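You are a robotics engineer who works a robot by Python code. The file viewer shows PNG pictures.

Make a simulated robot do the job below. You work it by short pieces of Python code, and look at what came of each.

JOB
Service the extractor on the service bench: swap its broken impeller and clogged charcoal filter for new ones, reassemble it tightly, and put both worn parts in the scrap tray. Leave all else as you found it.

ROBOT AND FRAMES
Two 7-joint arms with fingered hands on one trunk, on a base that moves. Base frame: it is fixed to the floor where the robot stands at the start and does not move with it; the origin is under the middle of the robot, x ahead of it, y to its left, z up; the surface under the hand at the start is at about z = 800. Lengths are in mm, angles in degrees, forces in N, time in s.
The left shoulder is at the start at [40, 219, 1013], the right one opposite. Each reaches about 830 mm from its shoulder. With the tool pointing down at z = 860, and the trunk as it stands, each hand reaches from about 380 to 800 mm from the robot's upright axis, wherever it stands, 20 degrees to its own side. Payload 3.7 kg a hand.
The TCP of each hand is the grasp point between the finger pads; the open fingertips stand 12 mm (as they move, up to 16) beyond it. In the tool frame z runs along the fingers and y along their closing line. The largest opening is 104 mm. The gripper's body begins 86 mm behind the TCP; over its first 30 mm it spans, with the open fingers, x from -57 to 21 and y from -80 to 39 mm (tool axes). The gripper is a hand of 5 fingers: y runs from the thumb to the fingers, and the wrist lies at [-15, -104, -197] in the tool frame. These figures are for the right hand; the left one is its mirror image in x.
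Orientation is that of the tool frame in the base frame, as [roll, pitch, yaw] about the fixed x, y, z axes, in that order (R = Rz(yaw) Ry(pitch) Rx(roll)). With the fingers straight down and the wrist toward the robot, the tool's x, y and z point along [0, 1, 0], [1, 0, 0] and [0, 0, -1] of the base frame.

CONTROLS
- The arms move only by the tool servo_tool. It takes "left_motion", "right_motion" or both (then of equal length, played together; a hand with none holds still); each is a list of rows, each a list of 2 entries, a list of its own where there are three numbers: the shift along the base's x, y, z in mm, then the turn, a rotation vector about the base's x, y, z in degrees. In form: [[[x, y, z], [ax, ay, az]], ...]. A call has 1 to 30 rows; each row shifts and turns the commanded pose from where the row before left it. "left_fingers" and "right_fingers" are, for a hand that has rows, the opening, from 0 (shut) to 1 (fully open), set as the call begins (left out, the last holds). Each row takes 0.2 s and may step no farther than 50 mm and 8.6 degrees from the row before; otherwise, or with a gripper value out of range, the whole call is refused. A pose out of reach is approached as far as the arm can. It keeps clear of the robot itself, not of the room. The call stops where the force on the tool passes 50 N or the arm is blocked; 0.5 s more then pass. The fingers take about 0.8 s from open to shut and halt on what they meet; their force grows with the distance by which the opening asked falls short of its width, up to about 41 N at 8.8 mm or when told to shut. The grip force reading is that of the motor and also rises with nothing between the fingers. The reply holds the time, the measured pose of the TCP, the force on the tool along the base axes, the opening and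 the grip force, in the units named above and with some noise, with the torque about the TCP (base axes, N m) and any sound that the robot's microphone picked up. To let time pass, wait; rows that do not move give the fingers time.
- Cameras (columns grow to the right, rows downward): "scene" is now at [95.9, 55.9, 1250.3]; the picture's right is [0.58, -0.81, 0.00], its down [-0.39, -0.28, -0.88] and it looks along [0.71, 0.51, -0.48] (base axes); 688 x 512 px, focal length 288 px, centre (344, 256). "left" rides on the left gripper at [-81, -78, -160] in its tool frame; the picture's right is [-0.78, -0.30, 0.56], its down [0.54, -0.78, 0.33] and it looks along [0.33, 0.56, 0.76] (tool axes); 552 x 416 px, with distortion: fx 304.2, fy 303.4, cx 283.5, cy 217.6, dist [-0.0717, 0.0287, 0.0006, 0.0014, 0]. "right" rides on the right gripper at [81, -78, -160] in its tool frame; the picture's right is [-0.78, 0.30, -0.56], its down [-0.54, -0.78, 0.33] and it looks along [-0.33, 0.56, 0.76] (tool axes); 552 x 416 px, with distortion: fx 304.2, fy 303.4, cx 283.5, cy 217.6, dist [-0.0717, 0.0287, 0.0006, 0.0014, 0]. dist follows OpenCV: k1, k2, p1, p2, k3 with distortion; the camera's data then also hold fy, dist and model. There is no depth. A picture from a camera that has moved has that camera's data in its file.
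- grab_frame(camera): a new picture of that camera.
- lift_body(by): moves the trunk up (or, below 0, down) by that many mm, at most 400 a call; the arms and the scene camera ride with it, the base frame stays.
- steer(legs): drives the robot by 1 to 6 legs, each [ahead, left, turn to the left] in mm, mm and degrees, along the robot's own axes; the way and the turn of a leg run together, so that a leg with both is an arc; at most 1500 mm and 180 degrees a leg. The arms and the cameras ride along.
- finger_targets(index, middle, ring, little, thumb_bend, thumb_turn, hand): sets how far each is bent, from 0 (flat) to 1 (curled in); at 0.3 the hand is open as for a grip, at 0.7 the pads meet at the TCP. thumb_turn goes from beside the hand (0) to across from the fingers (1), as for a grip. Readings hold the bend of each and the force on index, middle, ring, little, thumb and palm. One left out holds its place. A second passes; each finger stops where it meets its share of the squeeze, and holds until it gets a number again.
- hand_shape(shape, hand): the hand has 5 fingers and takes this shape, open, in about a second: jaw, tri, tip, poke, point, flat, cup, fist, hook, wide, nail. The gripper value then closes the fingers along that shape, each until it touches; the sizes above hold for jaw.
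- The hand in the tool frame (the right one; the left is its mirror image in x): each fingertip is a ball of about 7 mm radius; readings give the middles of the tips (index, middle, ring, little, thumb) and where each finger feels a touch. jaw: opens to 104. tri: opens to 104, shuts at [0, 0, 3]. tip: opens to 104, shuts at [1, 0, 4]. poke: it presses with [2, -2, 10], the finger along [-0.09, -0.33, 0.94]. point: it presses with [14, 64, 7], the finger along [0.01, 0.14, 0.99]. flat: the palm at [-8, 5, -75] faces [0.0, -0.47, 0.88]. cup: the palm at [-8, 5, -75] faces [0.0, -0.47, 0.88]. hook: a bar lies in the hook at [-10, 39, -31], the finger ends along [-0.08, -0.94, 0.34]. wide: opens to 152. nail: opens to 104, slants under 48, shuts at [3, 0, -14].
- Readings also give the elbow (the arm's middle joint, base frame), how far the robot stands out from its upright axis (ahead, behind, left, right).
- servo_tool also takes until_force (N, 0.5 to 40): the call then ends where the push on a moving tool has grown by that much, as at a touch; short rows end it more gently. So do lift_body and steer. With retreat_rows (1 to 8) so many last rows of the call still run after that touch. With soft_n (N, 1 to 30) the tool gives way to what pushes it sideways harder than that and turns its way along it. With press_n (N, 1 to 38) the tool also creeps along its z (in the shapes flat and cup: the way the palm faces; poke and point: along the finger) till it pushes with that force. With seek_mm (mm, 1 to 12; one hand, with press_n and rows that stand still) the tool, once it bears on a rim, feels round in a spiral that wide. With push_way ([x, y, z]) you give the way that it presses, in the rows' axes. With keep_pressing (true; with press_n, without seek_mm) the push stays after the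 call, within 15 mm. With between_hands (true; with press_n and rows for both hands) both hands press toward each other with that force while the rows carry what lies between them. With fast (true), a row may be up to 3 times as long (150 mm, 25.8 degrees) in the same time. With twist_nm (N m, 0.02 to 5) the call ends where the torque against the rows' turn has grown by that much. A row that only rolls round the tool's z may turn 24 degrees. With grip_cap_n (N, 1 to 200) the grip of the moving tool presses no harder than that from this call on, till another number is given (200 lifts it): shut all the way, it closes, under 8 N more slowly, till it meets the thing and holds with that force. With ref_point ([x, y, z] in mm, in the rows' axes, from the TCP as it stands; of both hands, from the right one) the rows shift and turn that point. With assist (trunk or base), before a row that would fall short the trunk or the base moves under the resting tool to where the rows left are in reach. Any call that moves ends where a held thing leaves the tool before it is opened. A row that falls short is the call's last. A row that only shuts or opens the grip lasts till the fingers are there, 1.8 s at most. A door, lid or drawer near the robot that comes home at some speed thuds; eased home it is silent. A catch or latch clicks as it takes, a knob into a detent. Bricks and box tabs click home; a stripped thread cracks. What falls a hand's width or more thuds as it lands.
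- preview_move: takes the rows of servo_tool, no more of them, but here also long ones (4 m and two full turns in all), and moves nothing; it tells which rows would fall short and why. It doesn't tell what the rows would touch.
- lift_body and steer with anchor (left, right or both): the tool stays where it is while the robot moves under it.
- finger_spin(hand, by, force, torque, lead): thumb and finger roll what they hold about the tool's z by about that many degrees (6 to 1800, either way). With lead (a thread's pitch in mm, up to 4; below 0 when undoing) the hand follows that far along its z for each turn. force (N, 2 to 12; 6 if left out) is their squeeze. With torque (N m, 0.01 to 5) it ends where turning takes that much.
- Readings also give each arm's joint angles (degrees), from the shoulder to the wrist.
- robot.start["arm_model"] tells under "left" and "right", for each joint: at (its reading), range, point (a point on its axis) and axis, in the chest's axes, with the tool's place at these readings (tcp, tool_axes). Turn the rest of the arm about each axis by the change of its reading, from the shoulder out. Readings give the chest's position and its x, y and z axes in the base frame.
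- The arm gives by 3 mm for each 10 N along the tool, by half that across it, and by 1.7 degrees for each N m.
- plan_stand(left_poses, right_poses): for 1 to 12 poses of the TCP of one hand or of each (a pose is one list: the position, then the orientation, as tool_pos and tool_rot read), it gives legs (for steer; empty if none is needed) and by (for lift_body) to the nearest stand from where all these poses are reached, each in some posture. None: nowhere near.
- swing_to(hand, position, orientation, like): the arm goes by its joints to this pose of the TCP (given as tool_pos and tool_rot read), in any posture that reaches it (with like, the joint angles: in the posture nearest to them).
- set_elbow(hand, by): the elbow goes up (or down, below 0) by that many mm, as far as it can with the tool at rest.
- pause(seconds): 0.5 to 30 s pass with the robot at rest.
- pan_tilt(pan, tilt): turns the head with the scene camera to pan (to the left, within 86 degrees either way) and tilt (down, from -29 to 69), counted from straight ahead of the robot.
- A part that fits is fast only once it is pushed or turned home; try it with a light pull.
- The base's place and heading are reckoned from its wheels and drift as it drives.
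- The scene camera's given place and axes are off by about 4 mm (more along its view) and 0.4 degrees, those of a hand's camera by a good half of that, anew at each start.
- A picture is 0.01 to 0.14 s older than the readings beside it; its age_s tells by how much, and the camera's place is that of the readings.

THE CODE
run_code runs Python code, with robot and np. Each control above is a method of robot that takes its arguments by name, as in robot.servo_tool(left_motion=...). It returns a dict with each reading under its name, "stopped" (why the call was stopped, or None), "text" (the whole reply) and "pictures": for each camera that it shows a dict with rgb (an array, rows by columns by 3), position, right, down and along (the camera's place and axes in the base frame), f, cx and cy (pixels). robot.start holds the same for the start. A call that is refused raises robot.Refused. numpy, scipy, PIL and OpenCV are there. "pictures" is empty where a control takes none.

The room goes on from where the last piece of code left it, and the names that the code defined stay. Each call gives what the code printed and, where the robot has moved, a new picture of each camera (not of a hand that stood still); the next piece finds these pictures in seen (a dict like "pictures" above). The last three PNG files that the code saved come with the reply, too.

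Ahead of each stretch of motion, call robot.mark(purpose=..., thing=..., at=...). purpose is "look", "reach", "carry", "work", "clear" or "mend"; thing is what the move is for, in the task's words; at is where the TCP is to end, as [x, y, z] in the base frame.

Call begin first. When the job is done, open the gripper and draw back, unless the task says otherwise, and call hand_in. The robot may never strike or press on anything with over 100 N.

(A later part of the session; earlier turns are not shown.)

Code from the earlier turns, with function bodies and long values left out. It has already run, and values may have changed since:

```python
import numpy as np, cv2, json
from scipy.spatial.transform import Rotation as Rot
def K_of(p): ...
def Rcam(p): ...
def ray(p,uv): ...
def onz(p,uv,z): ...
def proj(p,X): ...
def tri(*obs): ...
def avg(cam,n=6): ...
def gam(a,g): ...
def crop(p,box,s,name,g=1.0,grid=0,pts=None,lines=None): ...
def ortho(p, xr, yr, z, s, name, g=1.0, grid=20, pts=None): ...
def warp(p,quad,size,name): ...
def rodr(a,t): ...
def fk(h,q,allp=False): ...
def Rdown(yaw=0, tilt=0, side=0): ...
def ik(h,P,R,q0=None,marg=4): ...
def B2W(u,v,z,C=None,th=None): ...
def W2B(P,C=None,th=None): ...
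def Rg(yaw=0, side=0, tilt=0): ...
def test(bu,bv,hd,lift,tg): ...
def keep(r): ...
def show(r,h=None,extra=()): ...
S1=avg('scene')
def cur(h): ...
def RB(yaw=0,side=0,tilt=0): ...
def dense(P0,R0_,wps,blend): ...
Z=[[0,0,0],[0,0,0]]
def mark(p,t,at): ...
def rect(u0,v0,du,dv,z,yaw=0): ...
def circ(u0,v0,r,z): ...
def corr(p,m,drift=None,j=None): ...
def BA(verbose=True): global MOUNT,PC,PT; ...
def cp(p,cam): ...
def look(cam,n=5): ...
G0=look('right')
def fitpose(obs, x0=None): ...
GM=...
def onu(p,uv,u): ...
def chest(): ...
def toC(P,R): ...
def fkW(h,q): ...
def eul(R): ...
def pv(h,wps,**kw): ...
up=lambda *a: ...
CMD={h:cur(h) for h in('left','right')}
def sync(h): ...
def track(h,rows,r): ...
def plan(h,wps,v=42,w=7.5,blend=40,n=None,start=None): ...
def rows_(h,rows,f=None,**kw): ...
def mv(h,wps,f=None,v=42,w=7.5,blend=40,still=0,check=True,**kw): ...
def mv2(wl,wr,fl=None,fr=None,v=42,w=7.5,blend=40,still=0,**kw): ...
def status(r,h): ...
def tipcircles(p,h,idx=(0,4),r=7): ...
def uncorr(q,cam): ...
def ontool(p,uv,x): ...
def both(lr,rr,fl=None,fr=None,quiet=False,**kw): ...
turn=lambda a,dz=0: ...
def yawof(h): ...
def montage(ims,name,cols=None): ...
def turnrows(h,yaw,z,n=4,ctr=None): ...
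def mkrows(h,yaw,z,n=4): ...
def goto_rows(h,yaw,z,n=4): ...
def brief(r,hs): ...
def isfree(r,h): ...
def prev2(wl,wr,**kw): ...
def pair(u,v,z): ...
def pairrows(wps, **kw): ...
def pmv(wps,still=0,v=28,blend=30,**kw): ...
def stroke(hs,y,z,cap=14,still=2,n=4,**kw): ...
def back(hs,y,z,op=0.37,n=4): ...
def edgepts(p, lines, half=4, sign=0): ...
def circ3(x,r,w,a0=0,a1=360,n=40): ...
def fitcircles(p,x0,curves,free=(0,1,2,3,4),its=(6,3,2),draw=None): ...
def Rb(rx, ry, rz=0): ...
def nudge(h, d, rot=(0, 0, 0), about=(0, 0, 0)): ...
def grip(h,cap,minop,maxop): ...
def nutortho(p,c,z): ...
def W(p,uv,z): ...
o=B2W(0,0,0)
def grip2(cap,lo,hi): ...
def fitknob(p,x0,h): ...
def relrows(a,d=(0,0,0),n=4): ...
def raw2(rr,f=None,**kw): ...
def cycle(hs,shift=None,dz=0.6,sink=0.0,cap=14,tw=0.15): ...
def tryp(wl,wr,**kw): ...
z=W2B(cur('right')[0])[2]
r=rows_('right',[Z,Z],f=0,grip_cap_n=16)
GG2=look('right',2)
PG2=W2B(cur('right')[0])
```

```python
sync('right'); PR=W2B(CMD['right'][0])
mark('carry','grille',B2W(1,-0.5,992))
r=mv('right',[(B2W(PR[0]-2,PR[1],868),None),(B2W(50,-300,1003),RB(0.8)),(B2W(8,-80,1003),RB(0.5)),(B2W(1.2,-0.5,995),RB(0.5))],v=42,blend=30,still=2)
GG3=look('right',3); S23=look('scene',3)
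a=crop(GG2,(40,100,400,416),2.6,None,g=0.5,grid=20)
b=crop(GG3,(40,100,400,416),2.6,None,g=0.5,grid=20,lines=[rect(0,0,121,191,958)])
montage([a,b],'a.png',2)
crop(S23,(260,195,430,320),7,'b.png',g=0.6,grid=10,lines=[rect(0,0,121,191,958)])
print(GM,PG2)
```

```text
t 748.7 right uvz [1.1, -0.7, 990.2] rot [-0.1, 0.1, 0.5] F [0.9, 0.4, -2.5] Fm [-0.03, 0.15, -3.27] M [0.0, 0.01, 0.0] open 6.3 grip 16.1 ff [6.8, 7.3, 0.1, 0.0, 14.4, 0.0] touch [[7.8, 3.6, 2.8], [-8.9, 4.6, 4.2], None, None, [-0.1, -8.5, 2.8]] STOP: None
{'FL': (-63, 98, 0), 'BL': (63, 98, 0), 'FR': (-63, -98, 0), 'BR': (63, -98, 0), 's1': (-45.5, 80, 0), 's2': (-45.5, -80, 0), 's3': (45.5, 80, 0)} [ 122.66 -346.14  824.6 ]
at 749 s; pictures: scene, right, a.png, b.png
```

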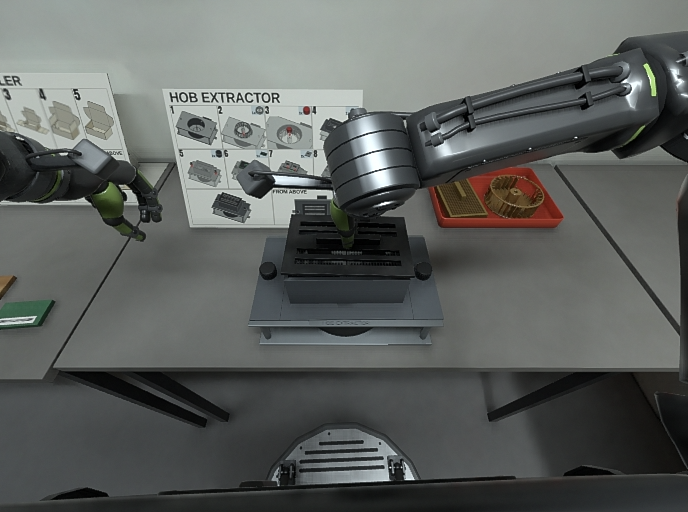

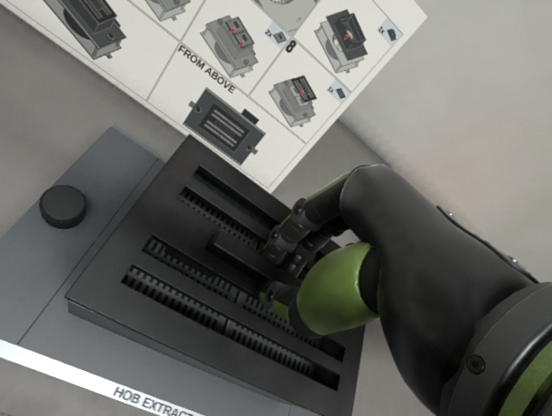

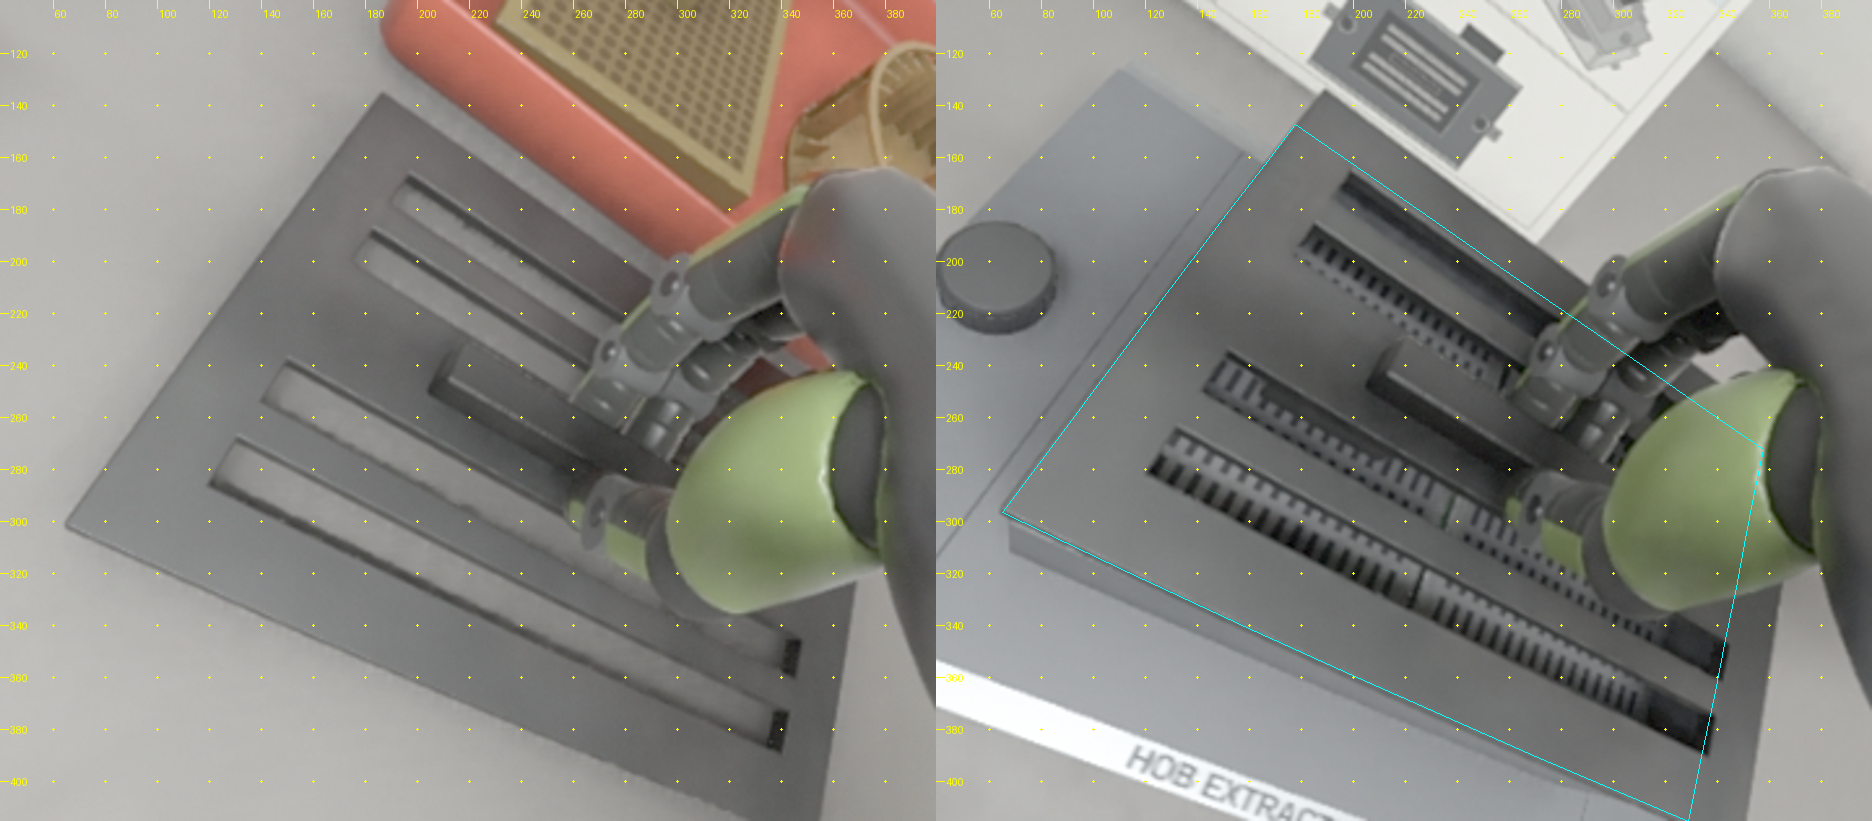

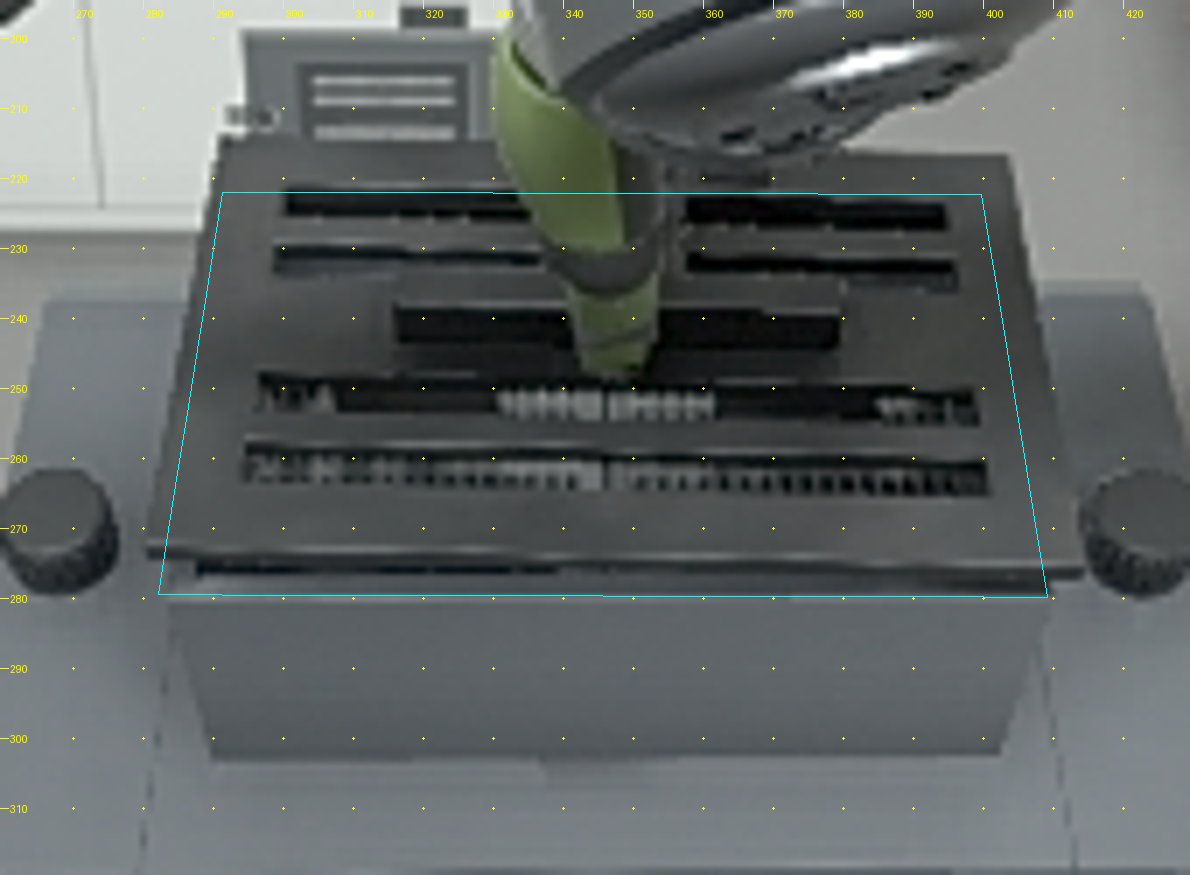

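```python
def px(x,y,off): return ((x-off)/2.6+40-0.5,y/2.6+100-0.5)
h3={'BL':px(1325,89,936),'FL':px(1002,513,936),'s1':px(1147,471,936),'s2':px(1709,755,936),'s3':px(1350,171,936)}
h2={'BL':px(382,93,0),'FL':px(66,524,0),'s1':px(208,485,0),'s2':px(781,753,0),'s3':px(408,173,0)}
s3={'BL':(291,213.8),'BR':(403.5,216.7),'FL':(280.5,272.8),'FR':(414.3,276)}
fitpose([(GG2,GM[k],np.array(v)) for k,v in h2.items()],x0=[122,-346,811,0,0,0])
fitpose([(GG3,GM[k],np.array(v)) for k,v in h3.items()],x0=[0,0,978,0,0,0])
fitpose([(S23,GM[k],np.array(v)) for k,v in s3.items()],x0=[0,0,978,0,0,0])
fitpose([(S23,GM[k],np.array(v)) for k,v in s3.items()]+[(GG3,GM[k],np.array(v)) for k,v in h3.items()],x0=[0,0,978,0,0,0])
print([np.round(W(S23,c,958),1) for c in [(283.2,280),(409.3,280.3)]], np.round(W(GG3,px(1009,517,936),958),1), np.round(W(GG3,px(1010,551,936),887),1))
print([np.round(W(S23,c,977),1) for c in s3.values()])
print([np.round(W(GG3,c,977),1) for c in h3.values()])
ims=[crop(GG3,(c[0]-25,c[1]-25,c[0]+25,c[1]+25),9,None,g=0.45,grid=10) for c in ((189,136),(72,300),(122,278),(335,385))]
ims+=[crop(G0,(c[0]-25,c[1]-25,c[0]+25,c[1]+25),9,None,g=0.45,grid=10) for c in ((189,136),(72,305),(122,283),(335,385))]
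montage(ims,'a.png',4)
```

```text
pose [ 122.1 -346.7  806.2   -1.9   -2.2    1.6] rms 0.3
pose [  0.8  -3.7 974.1   0.5   0.6  -0.2] rms 0.53
pose [  2.3  -3.2 971.1   1.7   1.   -0.2] rms 0.06
pose [  0.5  -3.7 973.9   1.5   1.7  -0.1] rms 0.57
[array([-61.4,  93.7]), array([-61.4, -95.6])] [-60.7  94. ] [-61.2  93.7]
[array([61.2, 93.4]), array([ 54.9, -98.4]), array([-61.5,  94.5]), array([-66.4, -98.7])]
[array([62. , 93.7]), array([-62.4,  94. ]), array([-44.3,  76.8]), array([-45.7, -80.7]), array([44.5, 76.4])]
at 749 s; pictures: a.png
```

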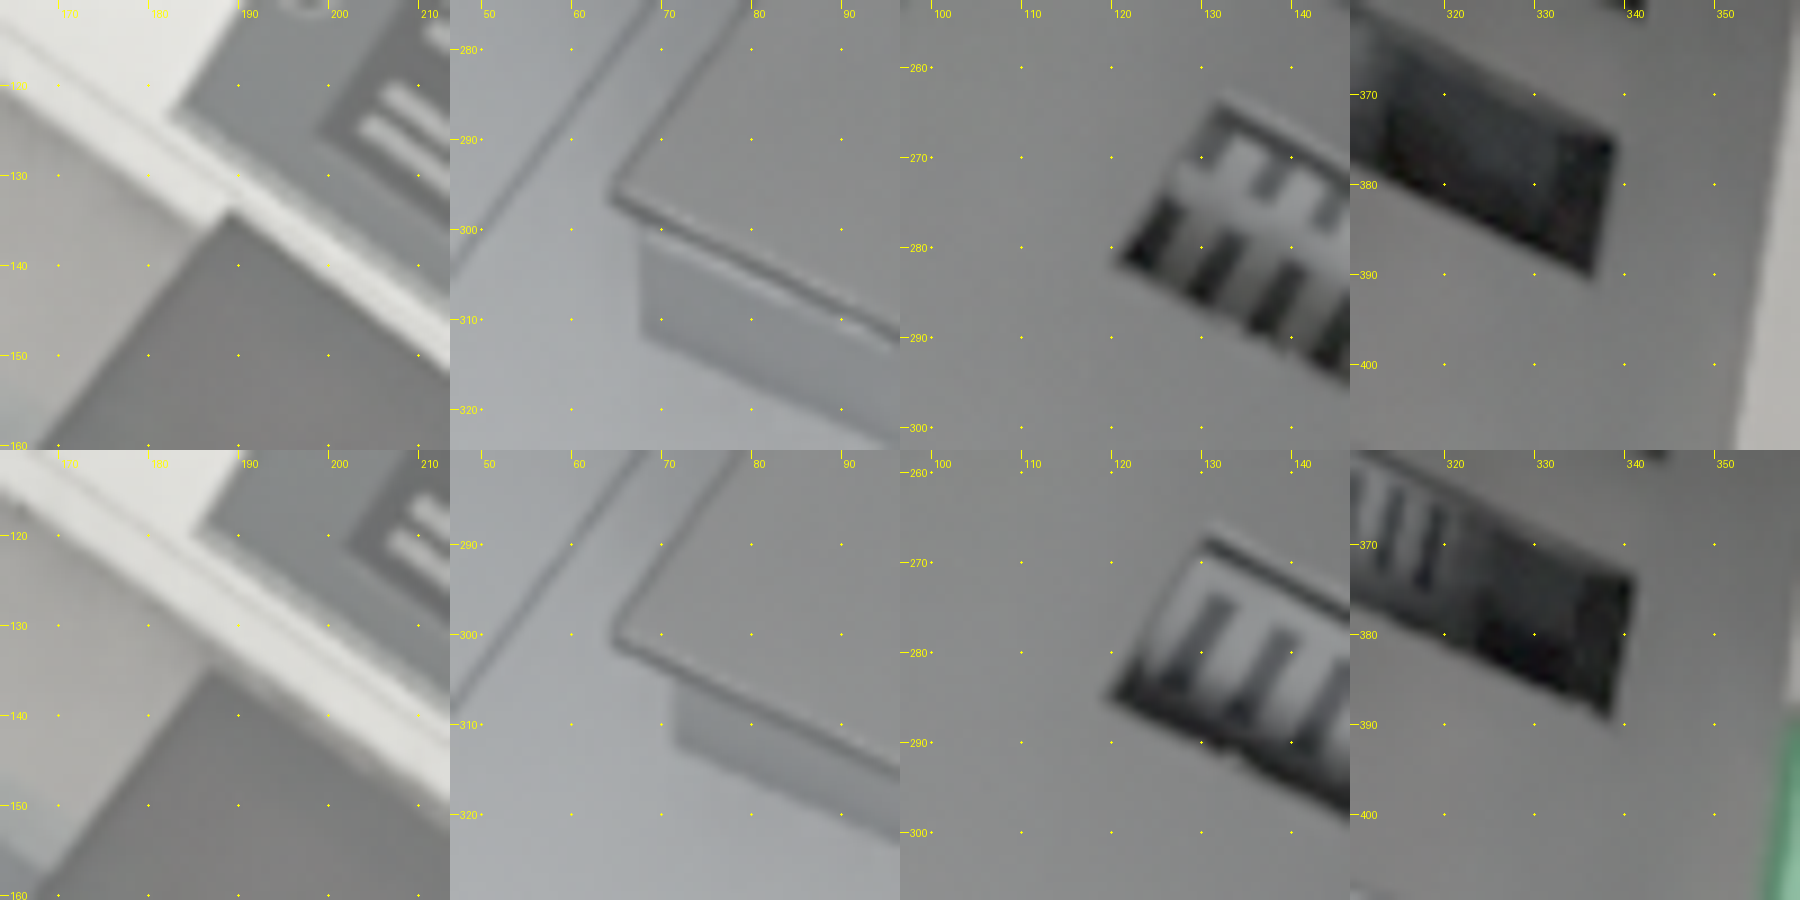

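```python
ks=list(h2)
M=np.array([W(GG2,h2[k],812.3) for k in ks]); 
ya=np.radians(1.5); Rr=np.array([[np.cos(ya),np.sin(ya)],[-np.sin(ya),np.cos(ya)]]); ctr=np.array([122.0,-346.0])
GM2={k:(*(Rr@(m-ctr)),0) for k,m in zip(ks,M)}; print({k:np.round(v,1).tolist() for k,v in GM2.items()})
h3b={'BL':(189.3,133.7),'FL':(64.5,296.5),'s1':(120.5,281.3),'s2':(336.7,390.4),'s3':h3['s3']}
h0={'BL':(187,134.7),'FL':(64.5,301.2),'s1':(119,285),'s2':(338.7,389.5)}
x3=fitpose([(GG3,GM2[k],np.array(v)) for k,v in h3b.items()],x0=[0,0,978,0,0,0])
print('seated',[np.round(W(G0,v,965),1).tolist() for v in h0.values()])
x0_=fitpose([(G0,GM2[k],np.array(v)) for k,v in h0.items()],x0=[0,0,965,0,0,0])
print('box foot',W(G0,(71.3,312),887),W(GG3,(67.7,311.5),887))
```

```text
{'BL': [57.5, 96.6, 0.0], 'FL': [-63.9, 96.3, 0.0], 's1': [-47.3, 79.4, 0.0], 's2': [-46.6, -75.8, 0.0], 's3': [41.0, 79.9, 0.0]}
pose [  0.4  -2.9 980.3   1.8   1.9  -0.3] rms 0.4
seated [[63.3, 96.2], [-63.5, 95.9], [-45.7, 78.8], [-45.5, -83.1]]
pose [ -0.2  -0.8 972.2  -0.1  -0.3  -0.1] rms 0.35
box foot [-60.8   93.87] [-61.33  93.84]
at 749 s; pictures: none, as the robot has not moved
```

```python
mark('carry','grille',B2W(0.5,1,977))
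d=(B2W(-1.2,2.5,0)-o).round(2).tolist(); rv=np.degrees(Rot.from_matrix(Rb(-1.8,-1.7,0.4)).as_rotvec()).round(2).tolist()
r=rows_('right',[[d,rv],Z]+up(-3,-3,-3,-2,-2,-2,-2),until_force=4)
GG4=look('right',3); S24=look('scene',3)
a=crop(G0,(40,100,400,416),2.6,None,g=0.5,grid=20)
b=crop(GG4,(40,100,400,416),2.6,None,g=0.5,grid=20)
montage([a,b],'a.png',2)
crop(S24,(260,195,430,320),7,'b.png',g=0.6,grid=10,lines=[rect(0,0,126,196,965)])
```

```text
t 750.9 right uvz [-0.4, 2.6, 977.6] rot [-1.8, -1.7, 0.6] F [-0.7, -0.6, -3.0] Fm None M [0.04, -0.01, -0.01] open 6.3 grip 15.5 ff [6.7, 7.7, 0.0, 0.0, 15.1, 0.1] touch [[8.6, 3.8, 3.5], [-8.8, 4.3, 3.6], None, None, [-1.4, -8.6, 3.0]] STOP: stopped in row 8 (right hand): the force on the tool changed by as much as was asked; the commanded pose now lies on the row's line, as far along as the tool got
at 751 s; pictures: scene, right, a.png, b.png
```

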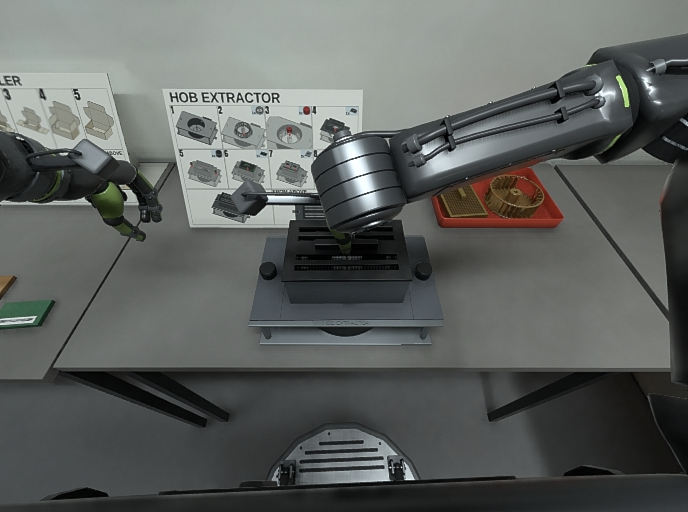

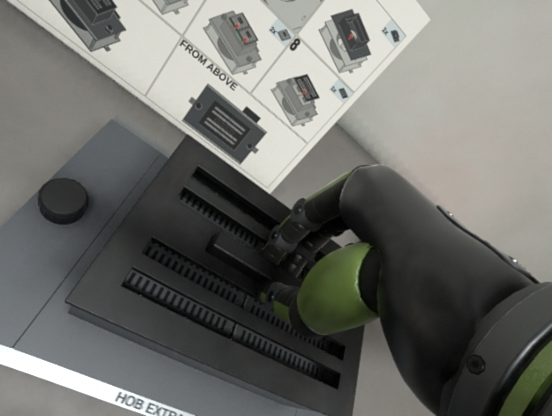

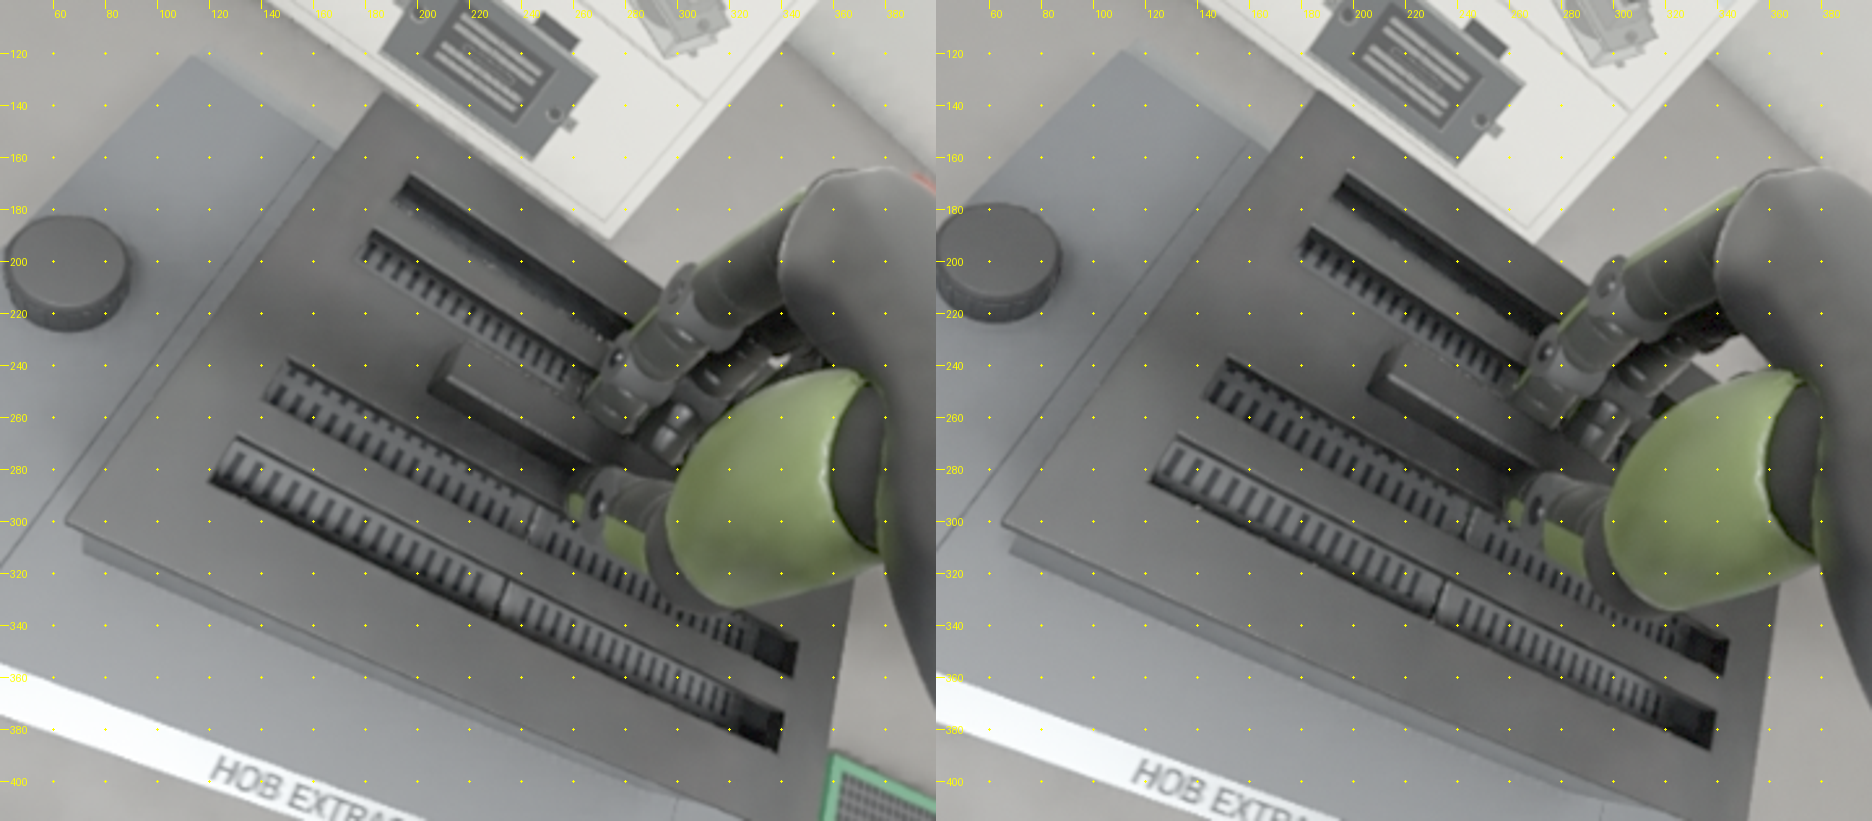

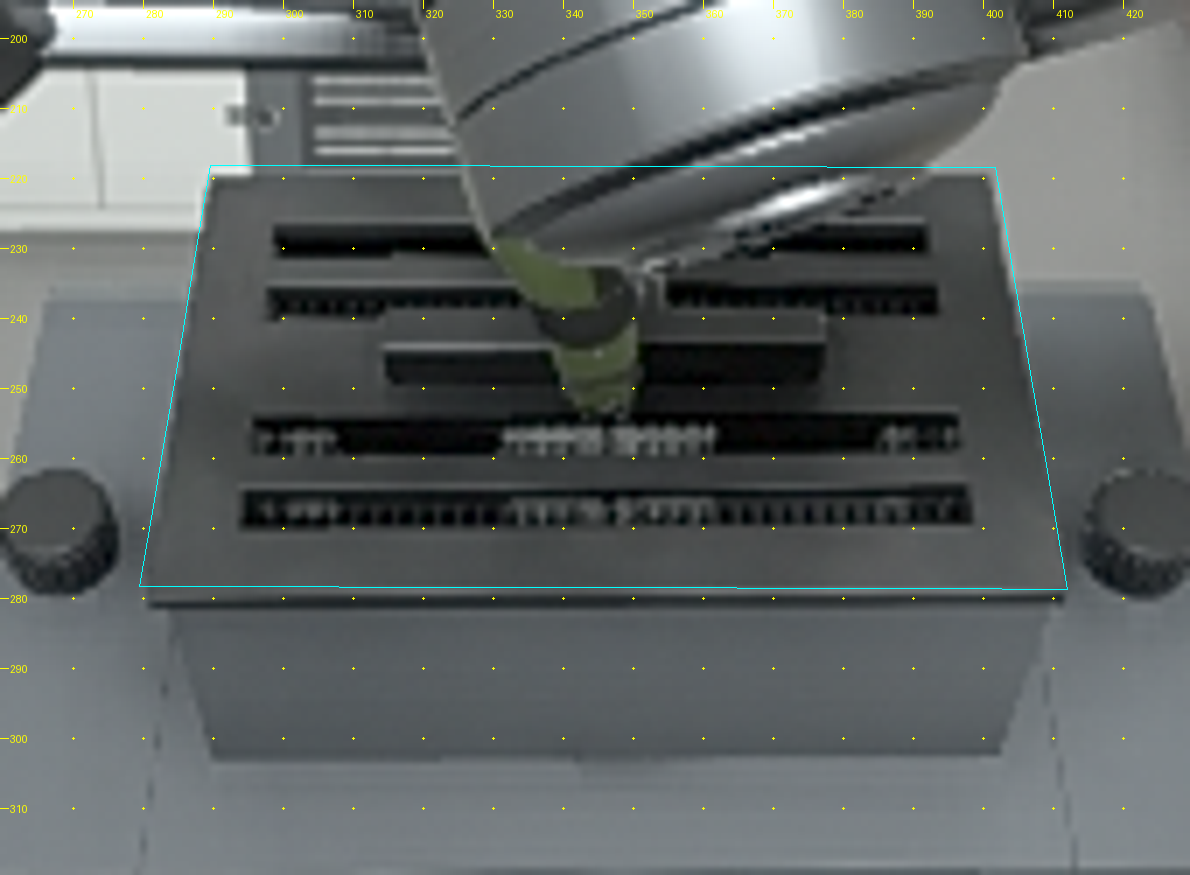

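```python
mark('work','grille',B2W(0,2,975))
r=rows_('right',up(-1.5,-1.5,-1.5,-1.5,-1.5),until_force=12)
r=rows_('right',up(-1.2)+[Z])
mark('clear','grille',B2W(30,-320,1015))
r=rows_('right',[Z,[[0,0,2],[0,0,0]],Z],f=0.2)
assert r['right_opening']>14 and not r['stopped']
PR=W2B(CMD['right'][0])
r=mv('right',[(B2W(PR[0],PR[1],1020),None),(B2W(30,-320,1015),RB(0))],v=36,blend=15,still=1)
S25=look('scene'); GG5=look('right'); LG9=look('left')
a=crop(S25,(230,195,460,360),4,None,g=0.6); 
b=crop(S1,(230,195,460,360),4,None,g=0.6) 
montage([a,b],'a.png',2)
crop(S25,(410,150,580,240),7,'b.png',g=0.8)
crop(GG5,(0,0,552,416),2.5,'c.png',g=0.7)
```

```text
t 752.5 right uvz [-0.4, 2.7, 977.5] rot [-1.7, -1.8, 0.5] F [0.5, 0.4, -2.6] Fm None M [0.01, 0.0, -0.01] open 6.7 grip 16.1 ff [7.0, 8.1, 0.0, 0.0, 15.3, 0.0] touch [[7.5, 3.9, 3.5], [-9.4, 5.1, 4.2], None, None, [-1.2, -7.5, 3.3]] STOP: stopped in row 5 (right hand): the force on the tool changed by as much as was asked; the commanded pose now lies on the row's line, as far along as the tool got
t 753.0 right uvz [-0.4, 2.3, 977.5] rot [-1.6, -1.8, 0.4] F [0.4, -0.8, 2.3] Fm None M [0.01, 0.06, -0.02] open 6.3 grip 16.0 ff [6.7, 8.6, 0.1, 0.0, 19.1, 0.0] touch [[7.3, 4.2, 2.7], [-7.1, 3.8, 4.2], None, None, [0.2, -10.3, 5.4]] STOP: None
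t 755.0 right uvz [-0.4, 2.4, 977.6] rot [-1.7, -1.8, 0.5] F [0.6, -0.1, -0.6] Fm None M [-0.02, -0.02, 0.04] open 22.2 grip 0.0 ff [0.1, 0.0, 0.1, 0.1, 0.0, 0.0] touch None STOP: None
t 758.5 right uvz [28.3, -318.9, 1015.2] rot [0.1, -0.2, 0.0] F [-0.4, 0.9, -0.5] Fm None M [-0.03, 0.0, 0.05] open 21.9 grip 0.0 ff [0.1, 0.0, 0.1, 0.0, 0.0, 0.0] touch None STOP: None
at 759 s; pictures: scene, right, a.png, b.png, c.png
```

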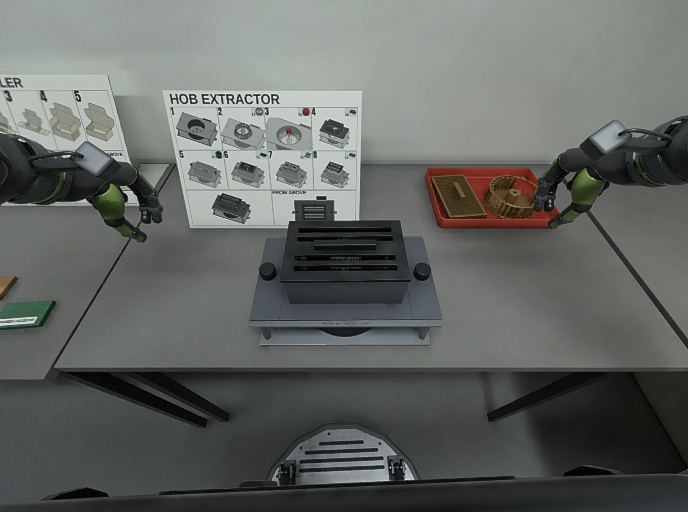

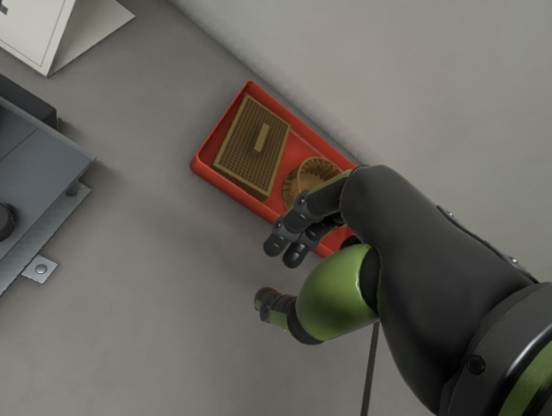

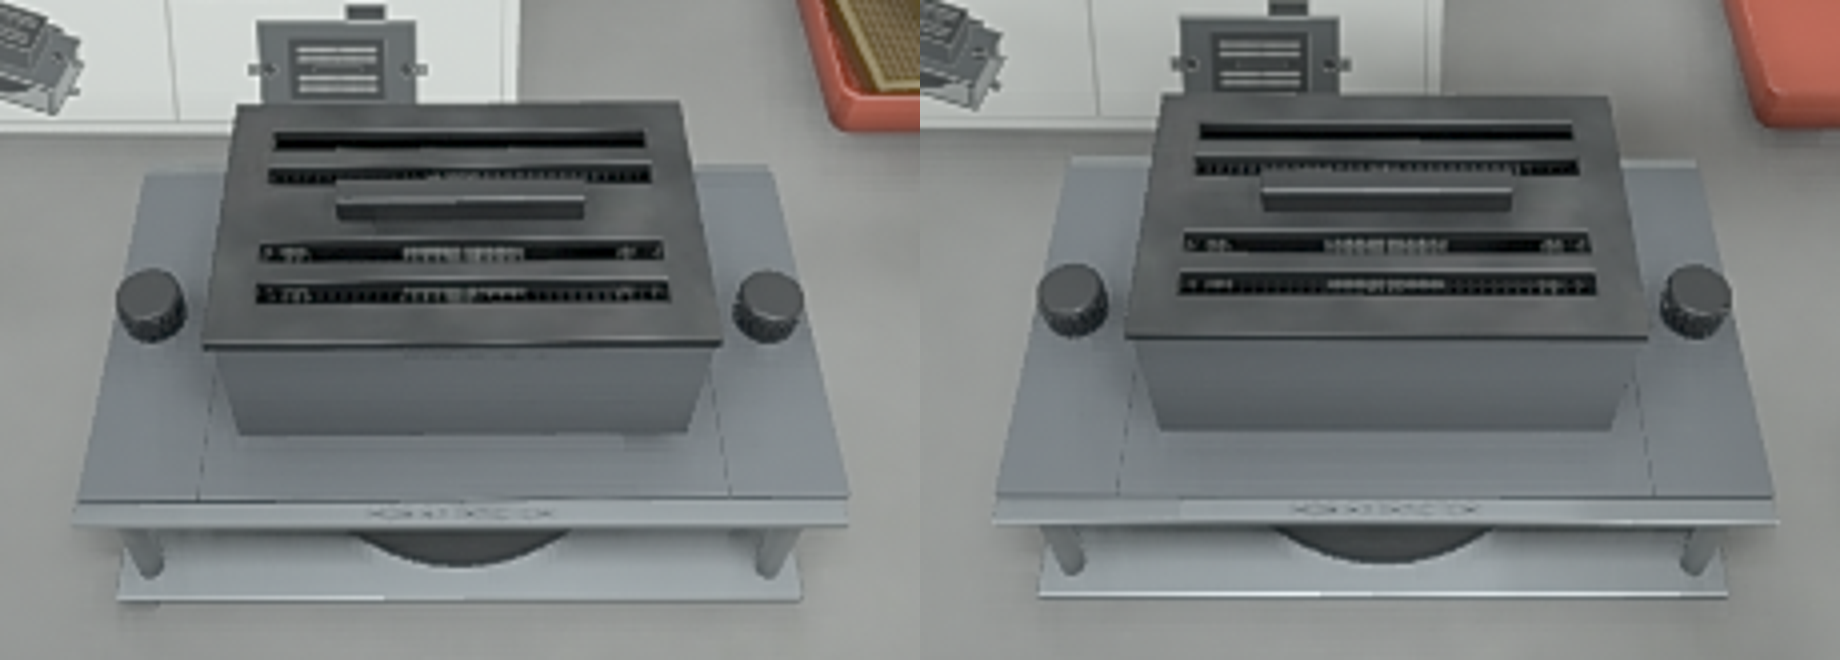

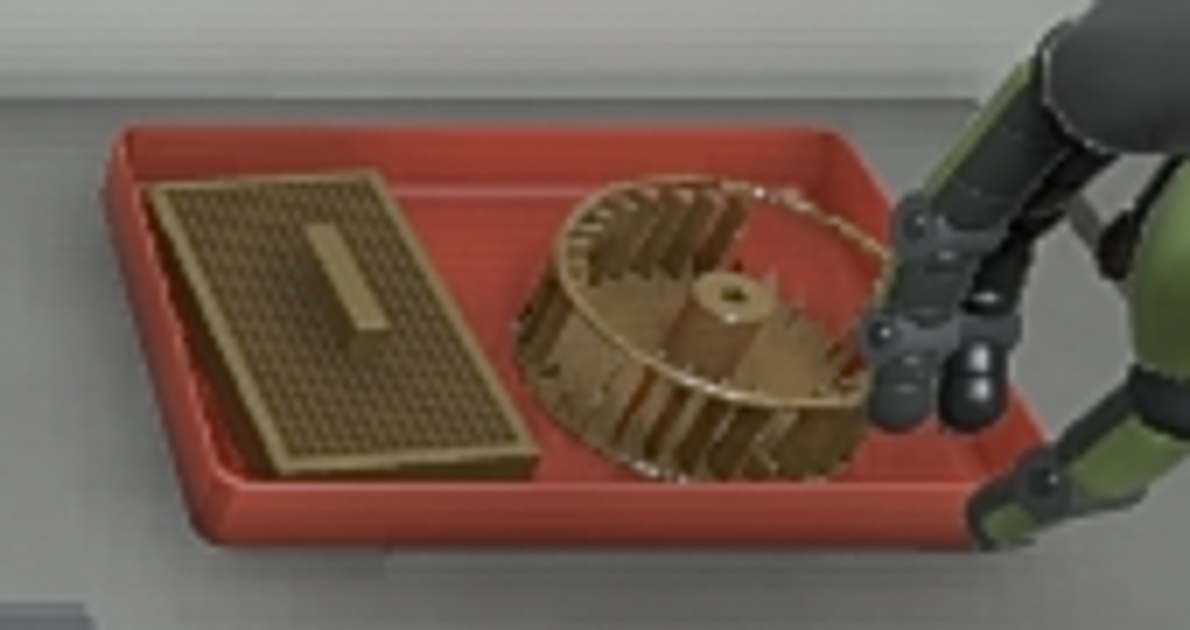

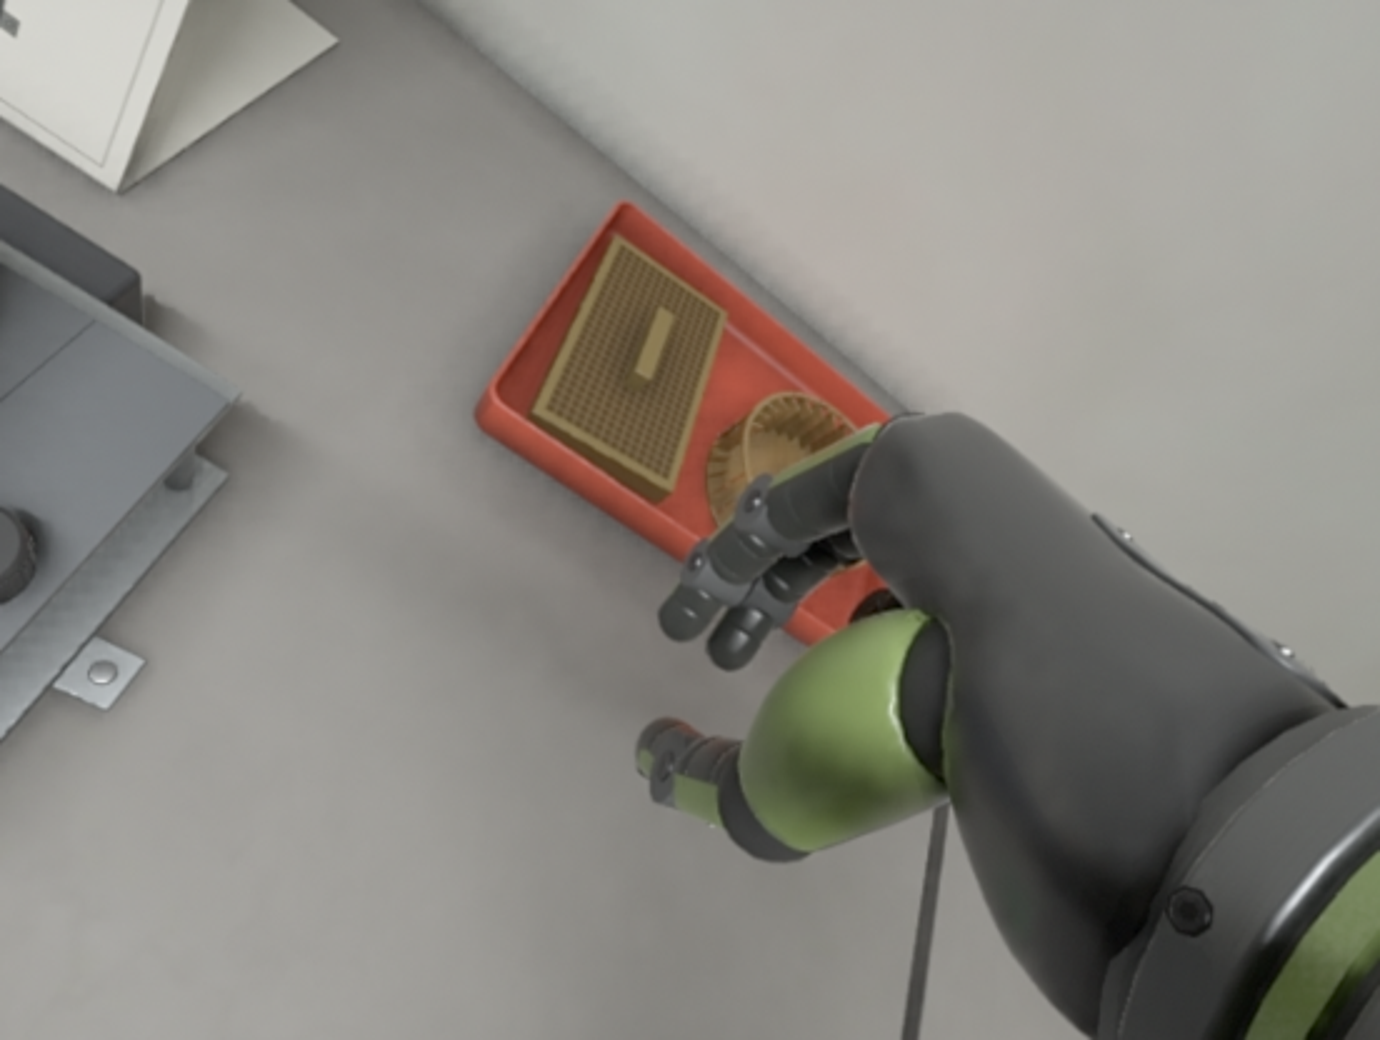

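```python
mark('clear','extractor',cur('right')[0])
r=both([Z]*4,[Z]*4,1.0,1.0)
S26=look('scene')
montage([crop(S1,(0,40,688,420),1.4,None,g=0.8),crop(S26,(0,40,688,420),1.4,None,g=0.8)],'a.png',1)
```

```text
t 764.3 left uvz [10.5, 309.7, 1004.1] rot [0.0, -0.1, -0.1] F [0.5, -0.9, -0.7] Fm [-0.07, 0.06, -0.11] M [0.0, -0.02, -0.02] open 95.8 grip 0.2 ff [0.1, 0.1, 0.0, 0.0, 0.0, 0.1] touch None STOP: None
t 764.3 right uvz [28.2, -318.8, 1015.2] rot [0.0, -0.2, 0.0] F [-0.2, -0.7, 0.7] Fm [0.11, 0.06, -0.01] M [0.01, 0.02, 0.0] open 100.3 grip 0.0 ff [0.0, 0.0, 0.0, 0.0, 0.0, 0.1] touch None STOP: None
at 765 s; pictures: scene, right, left, a.png
```

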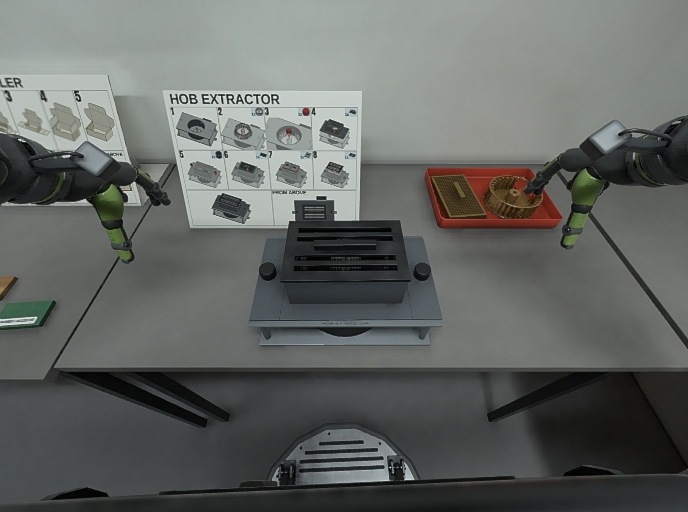

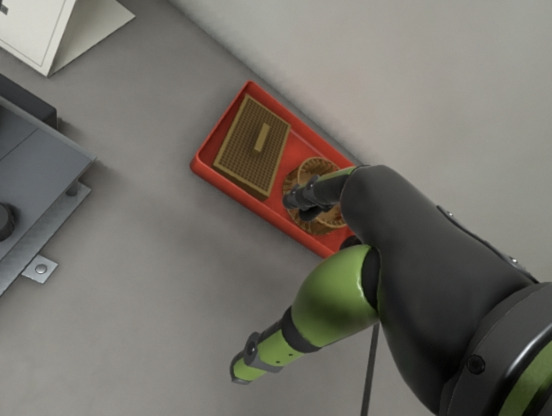

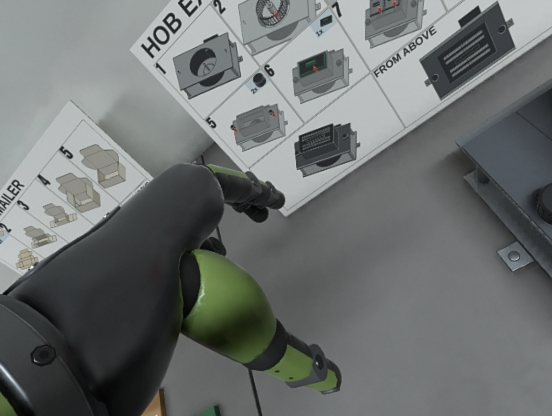

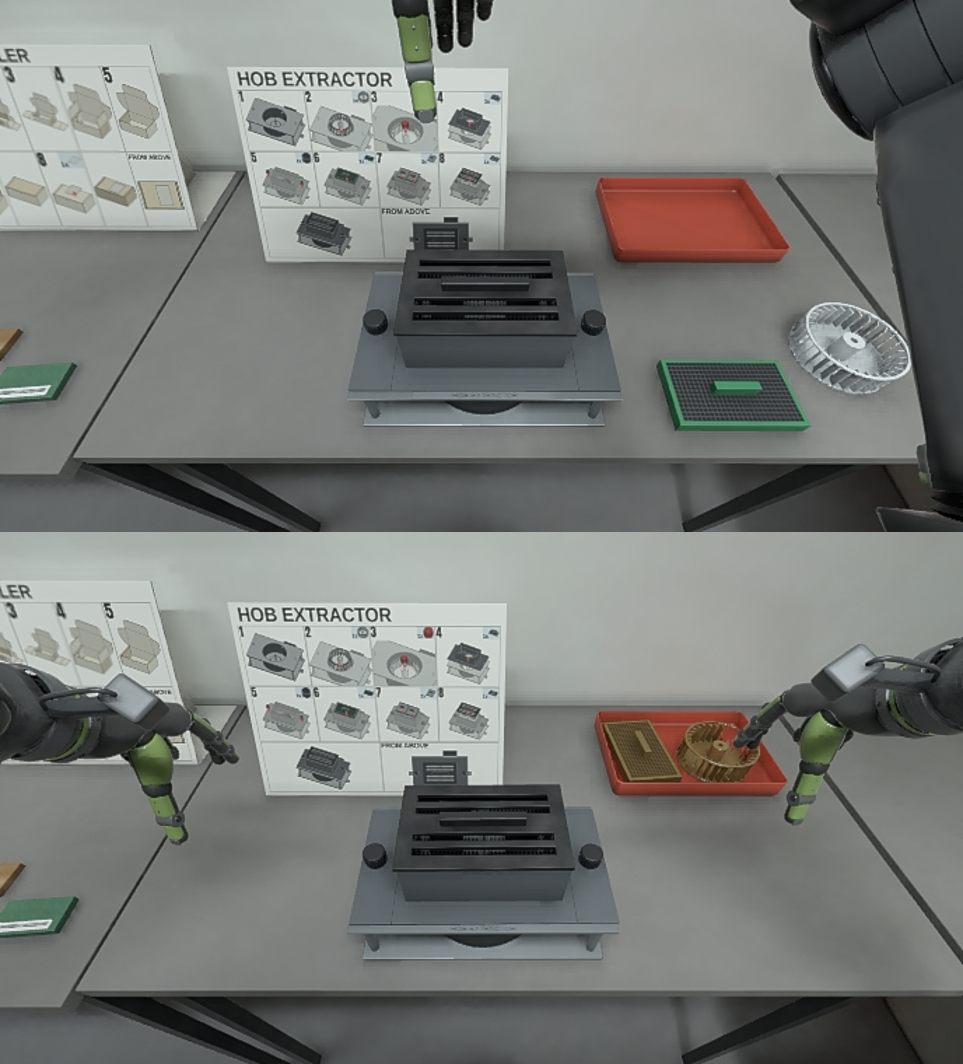

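Request:
hand_in()

```text
Handed in.
```

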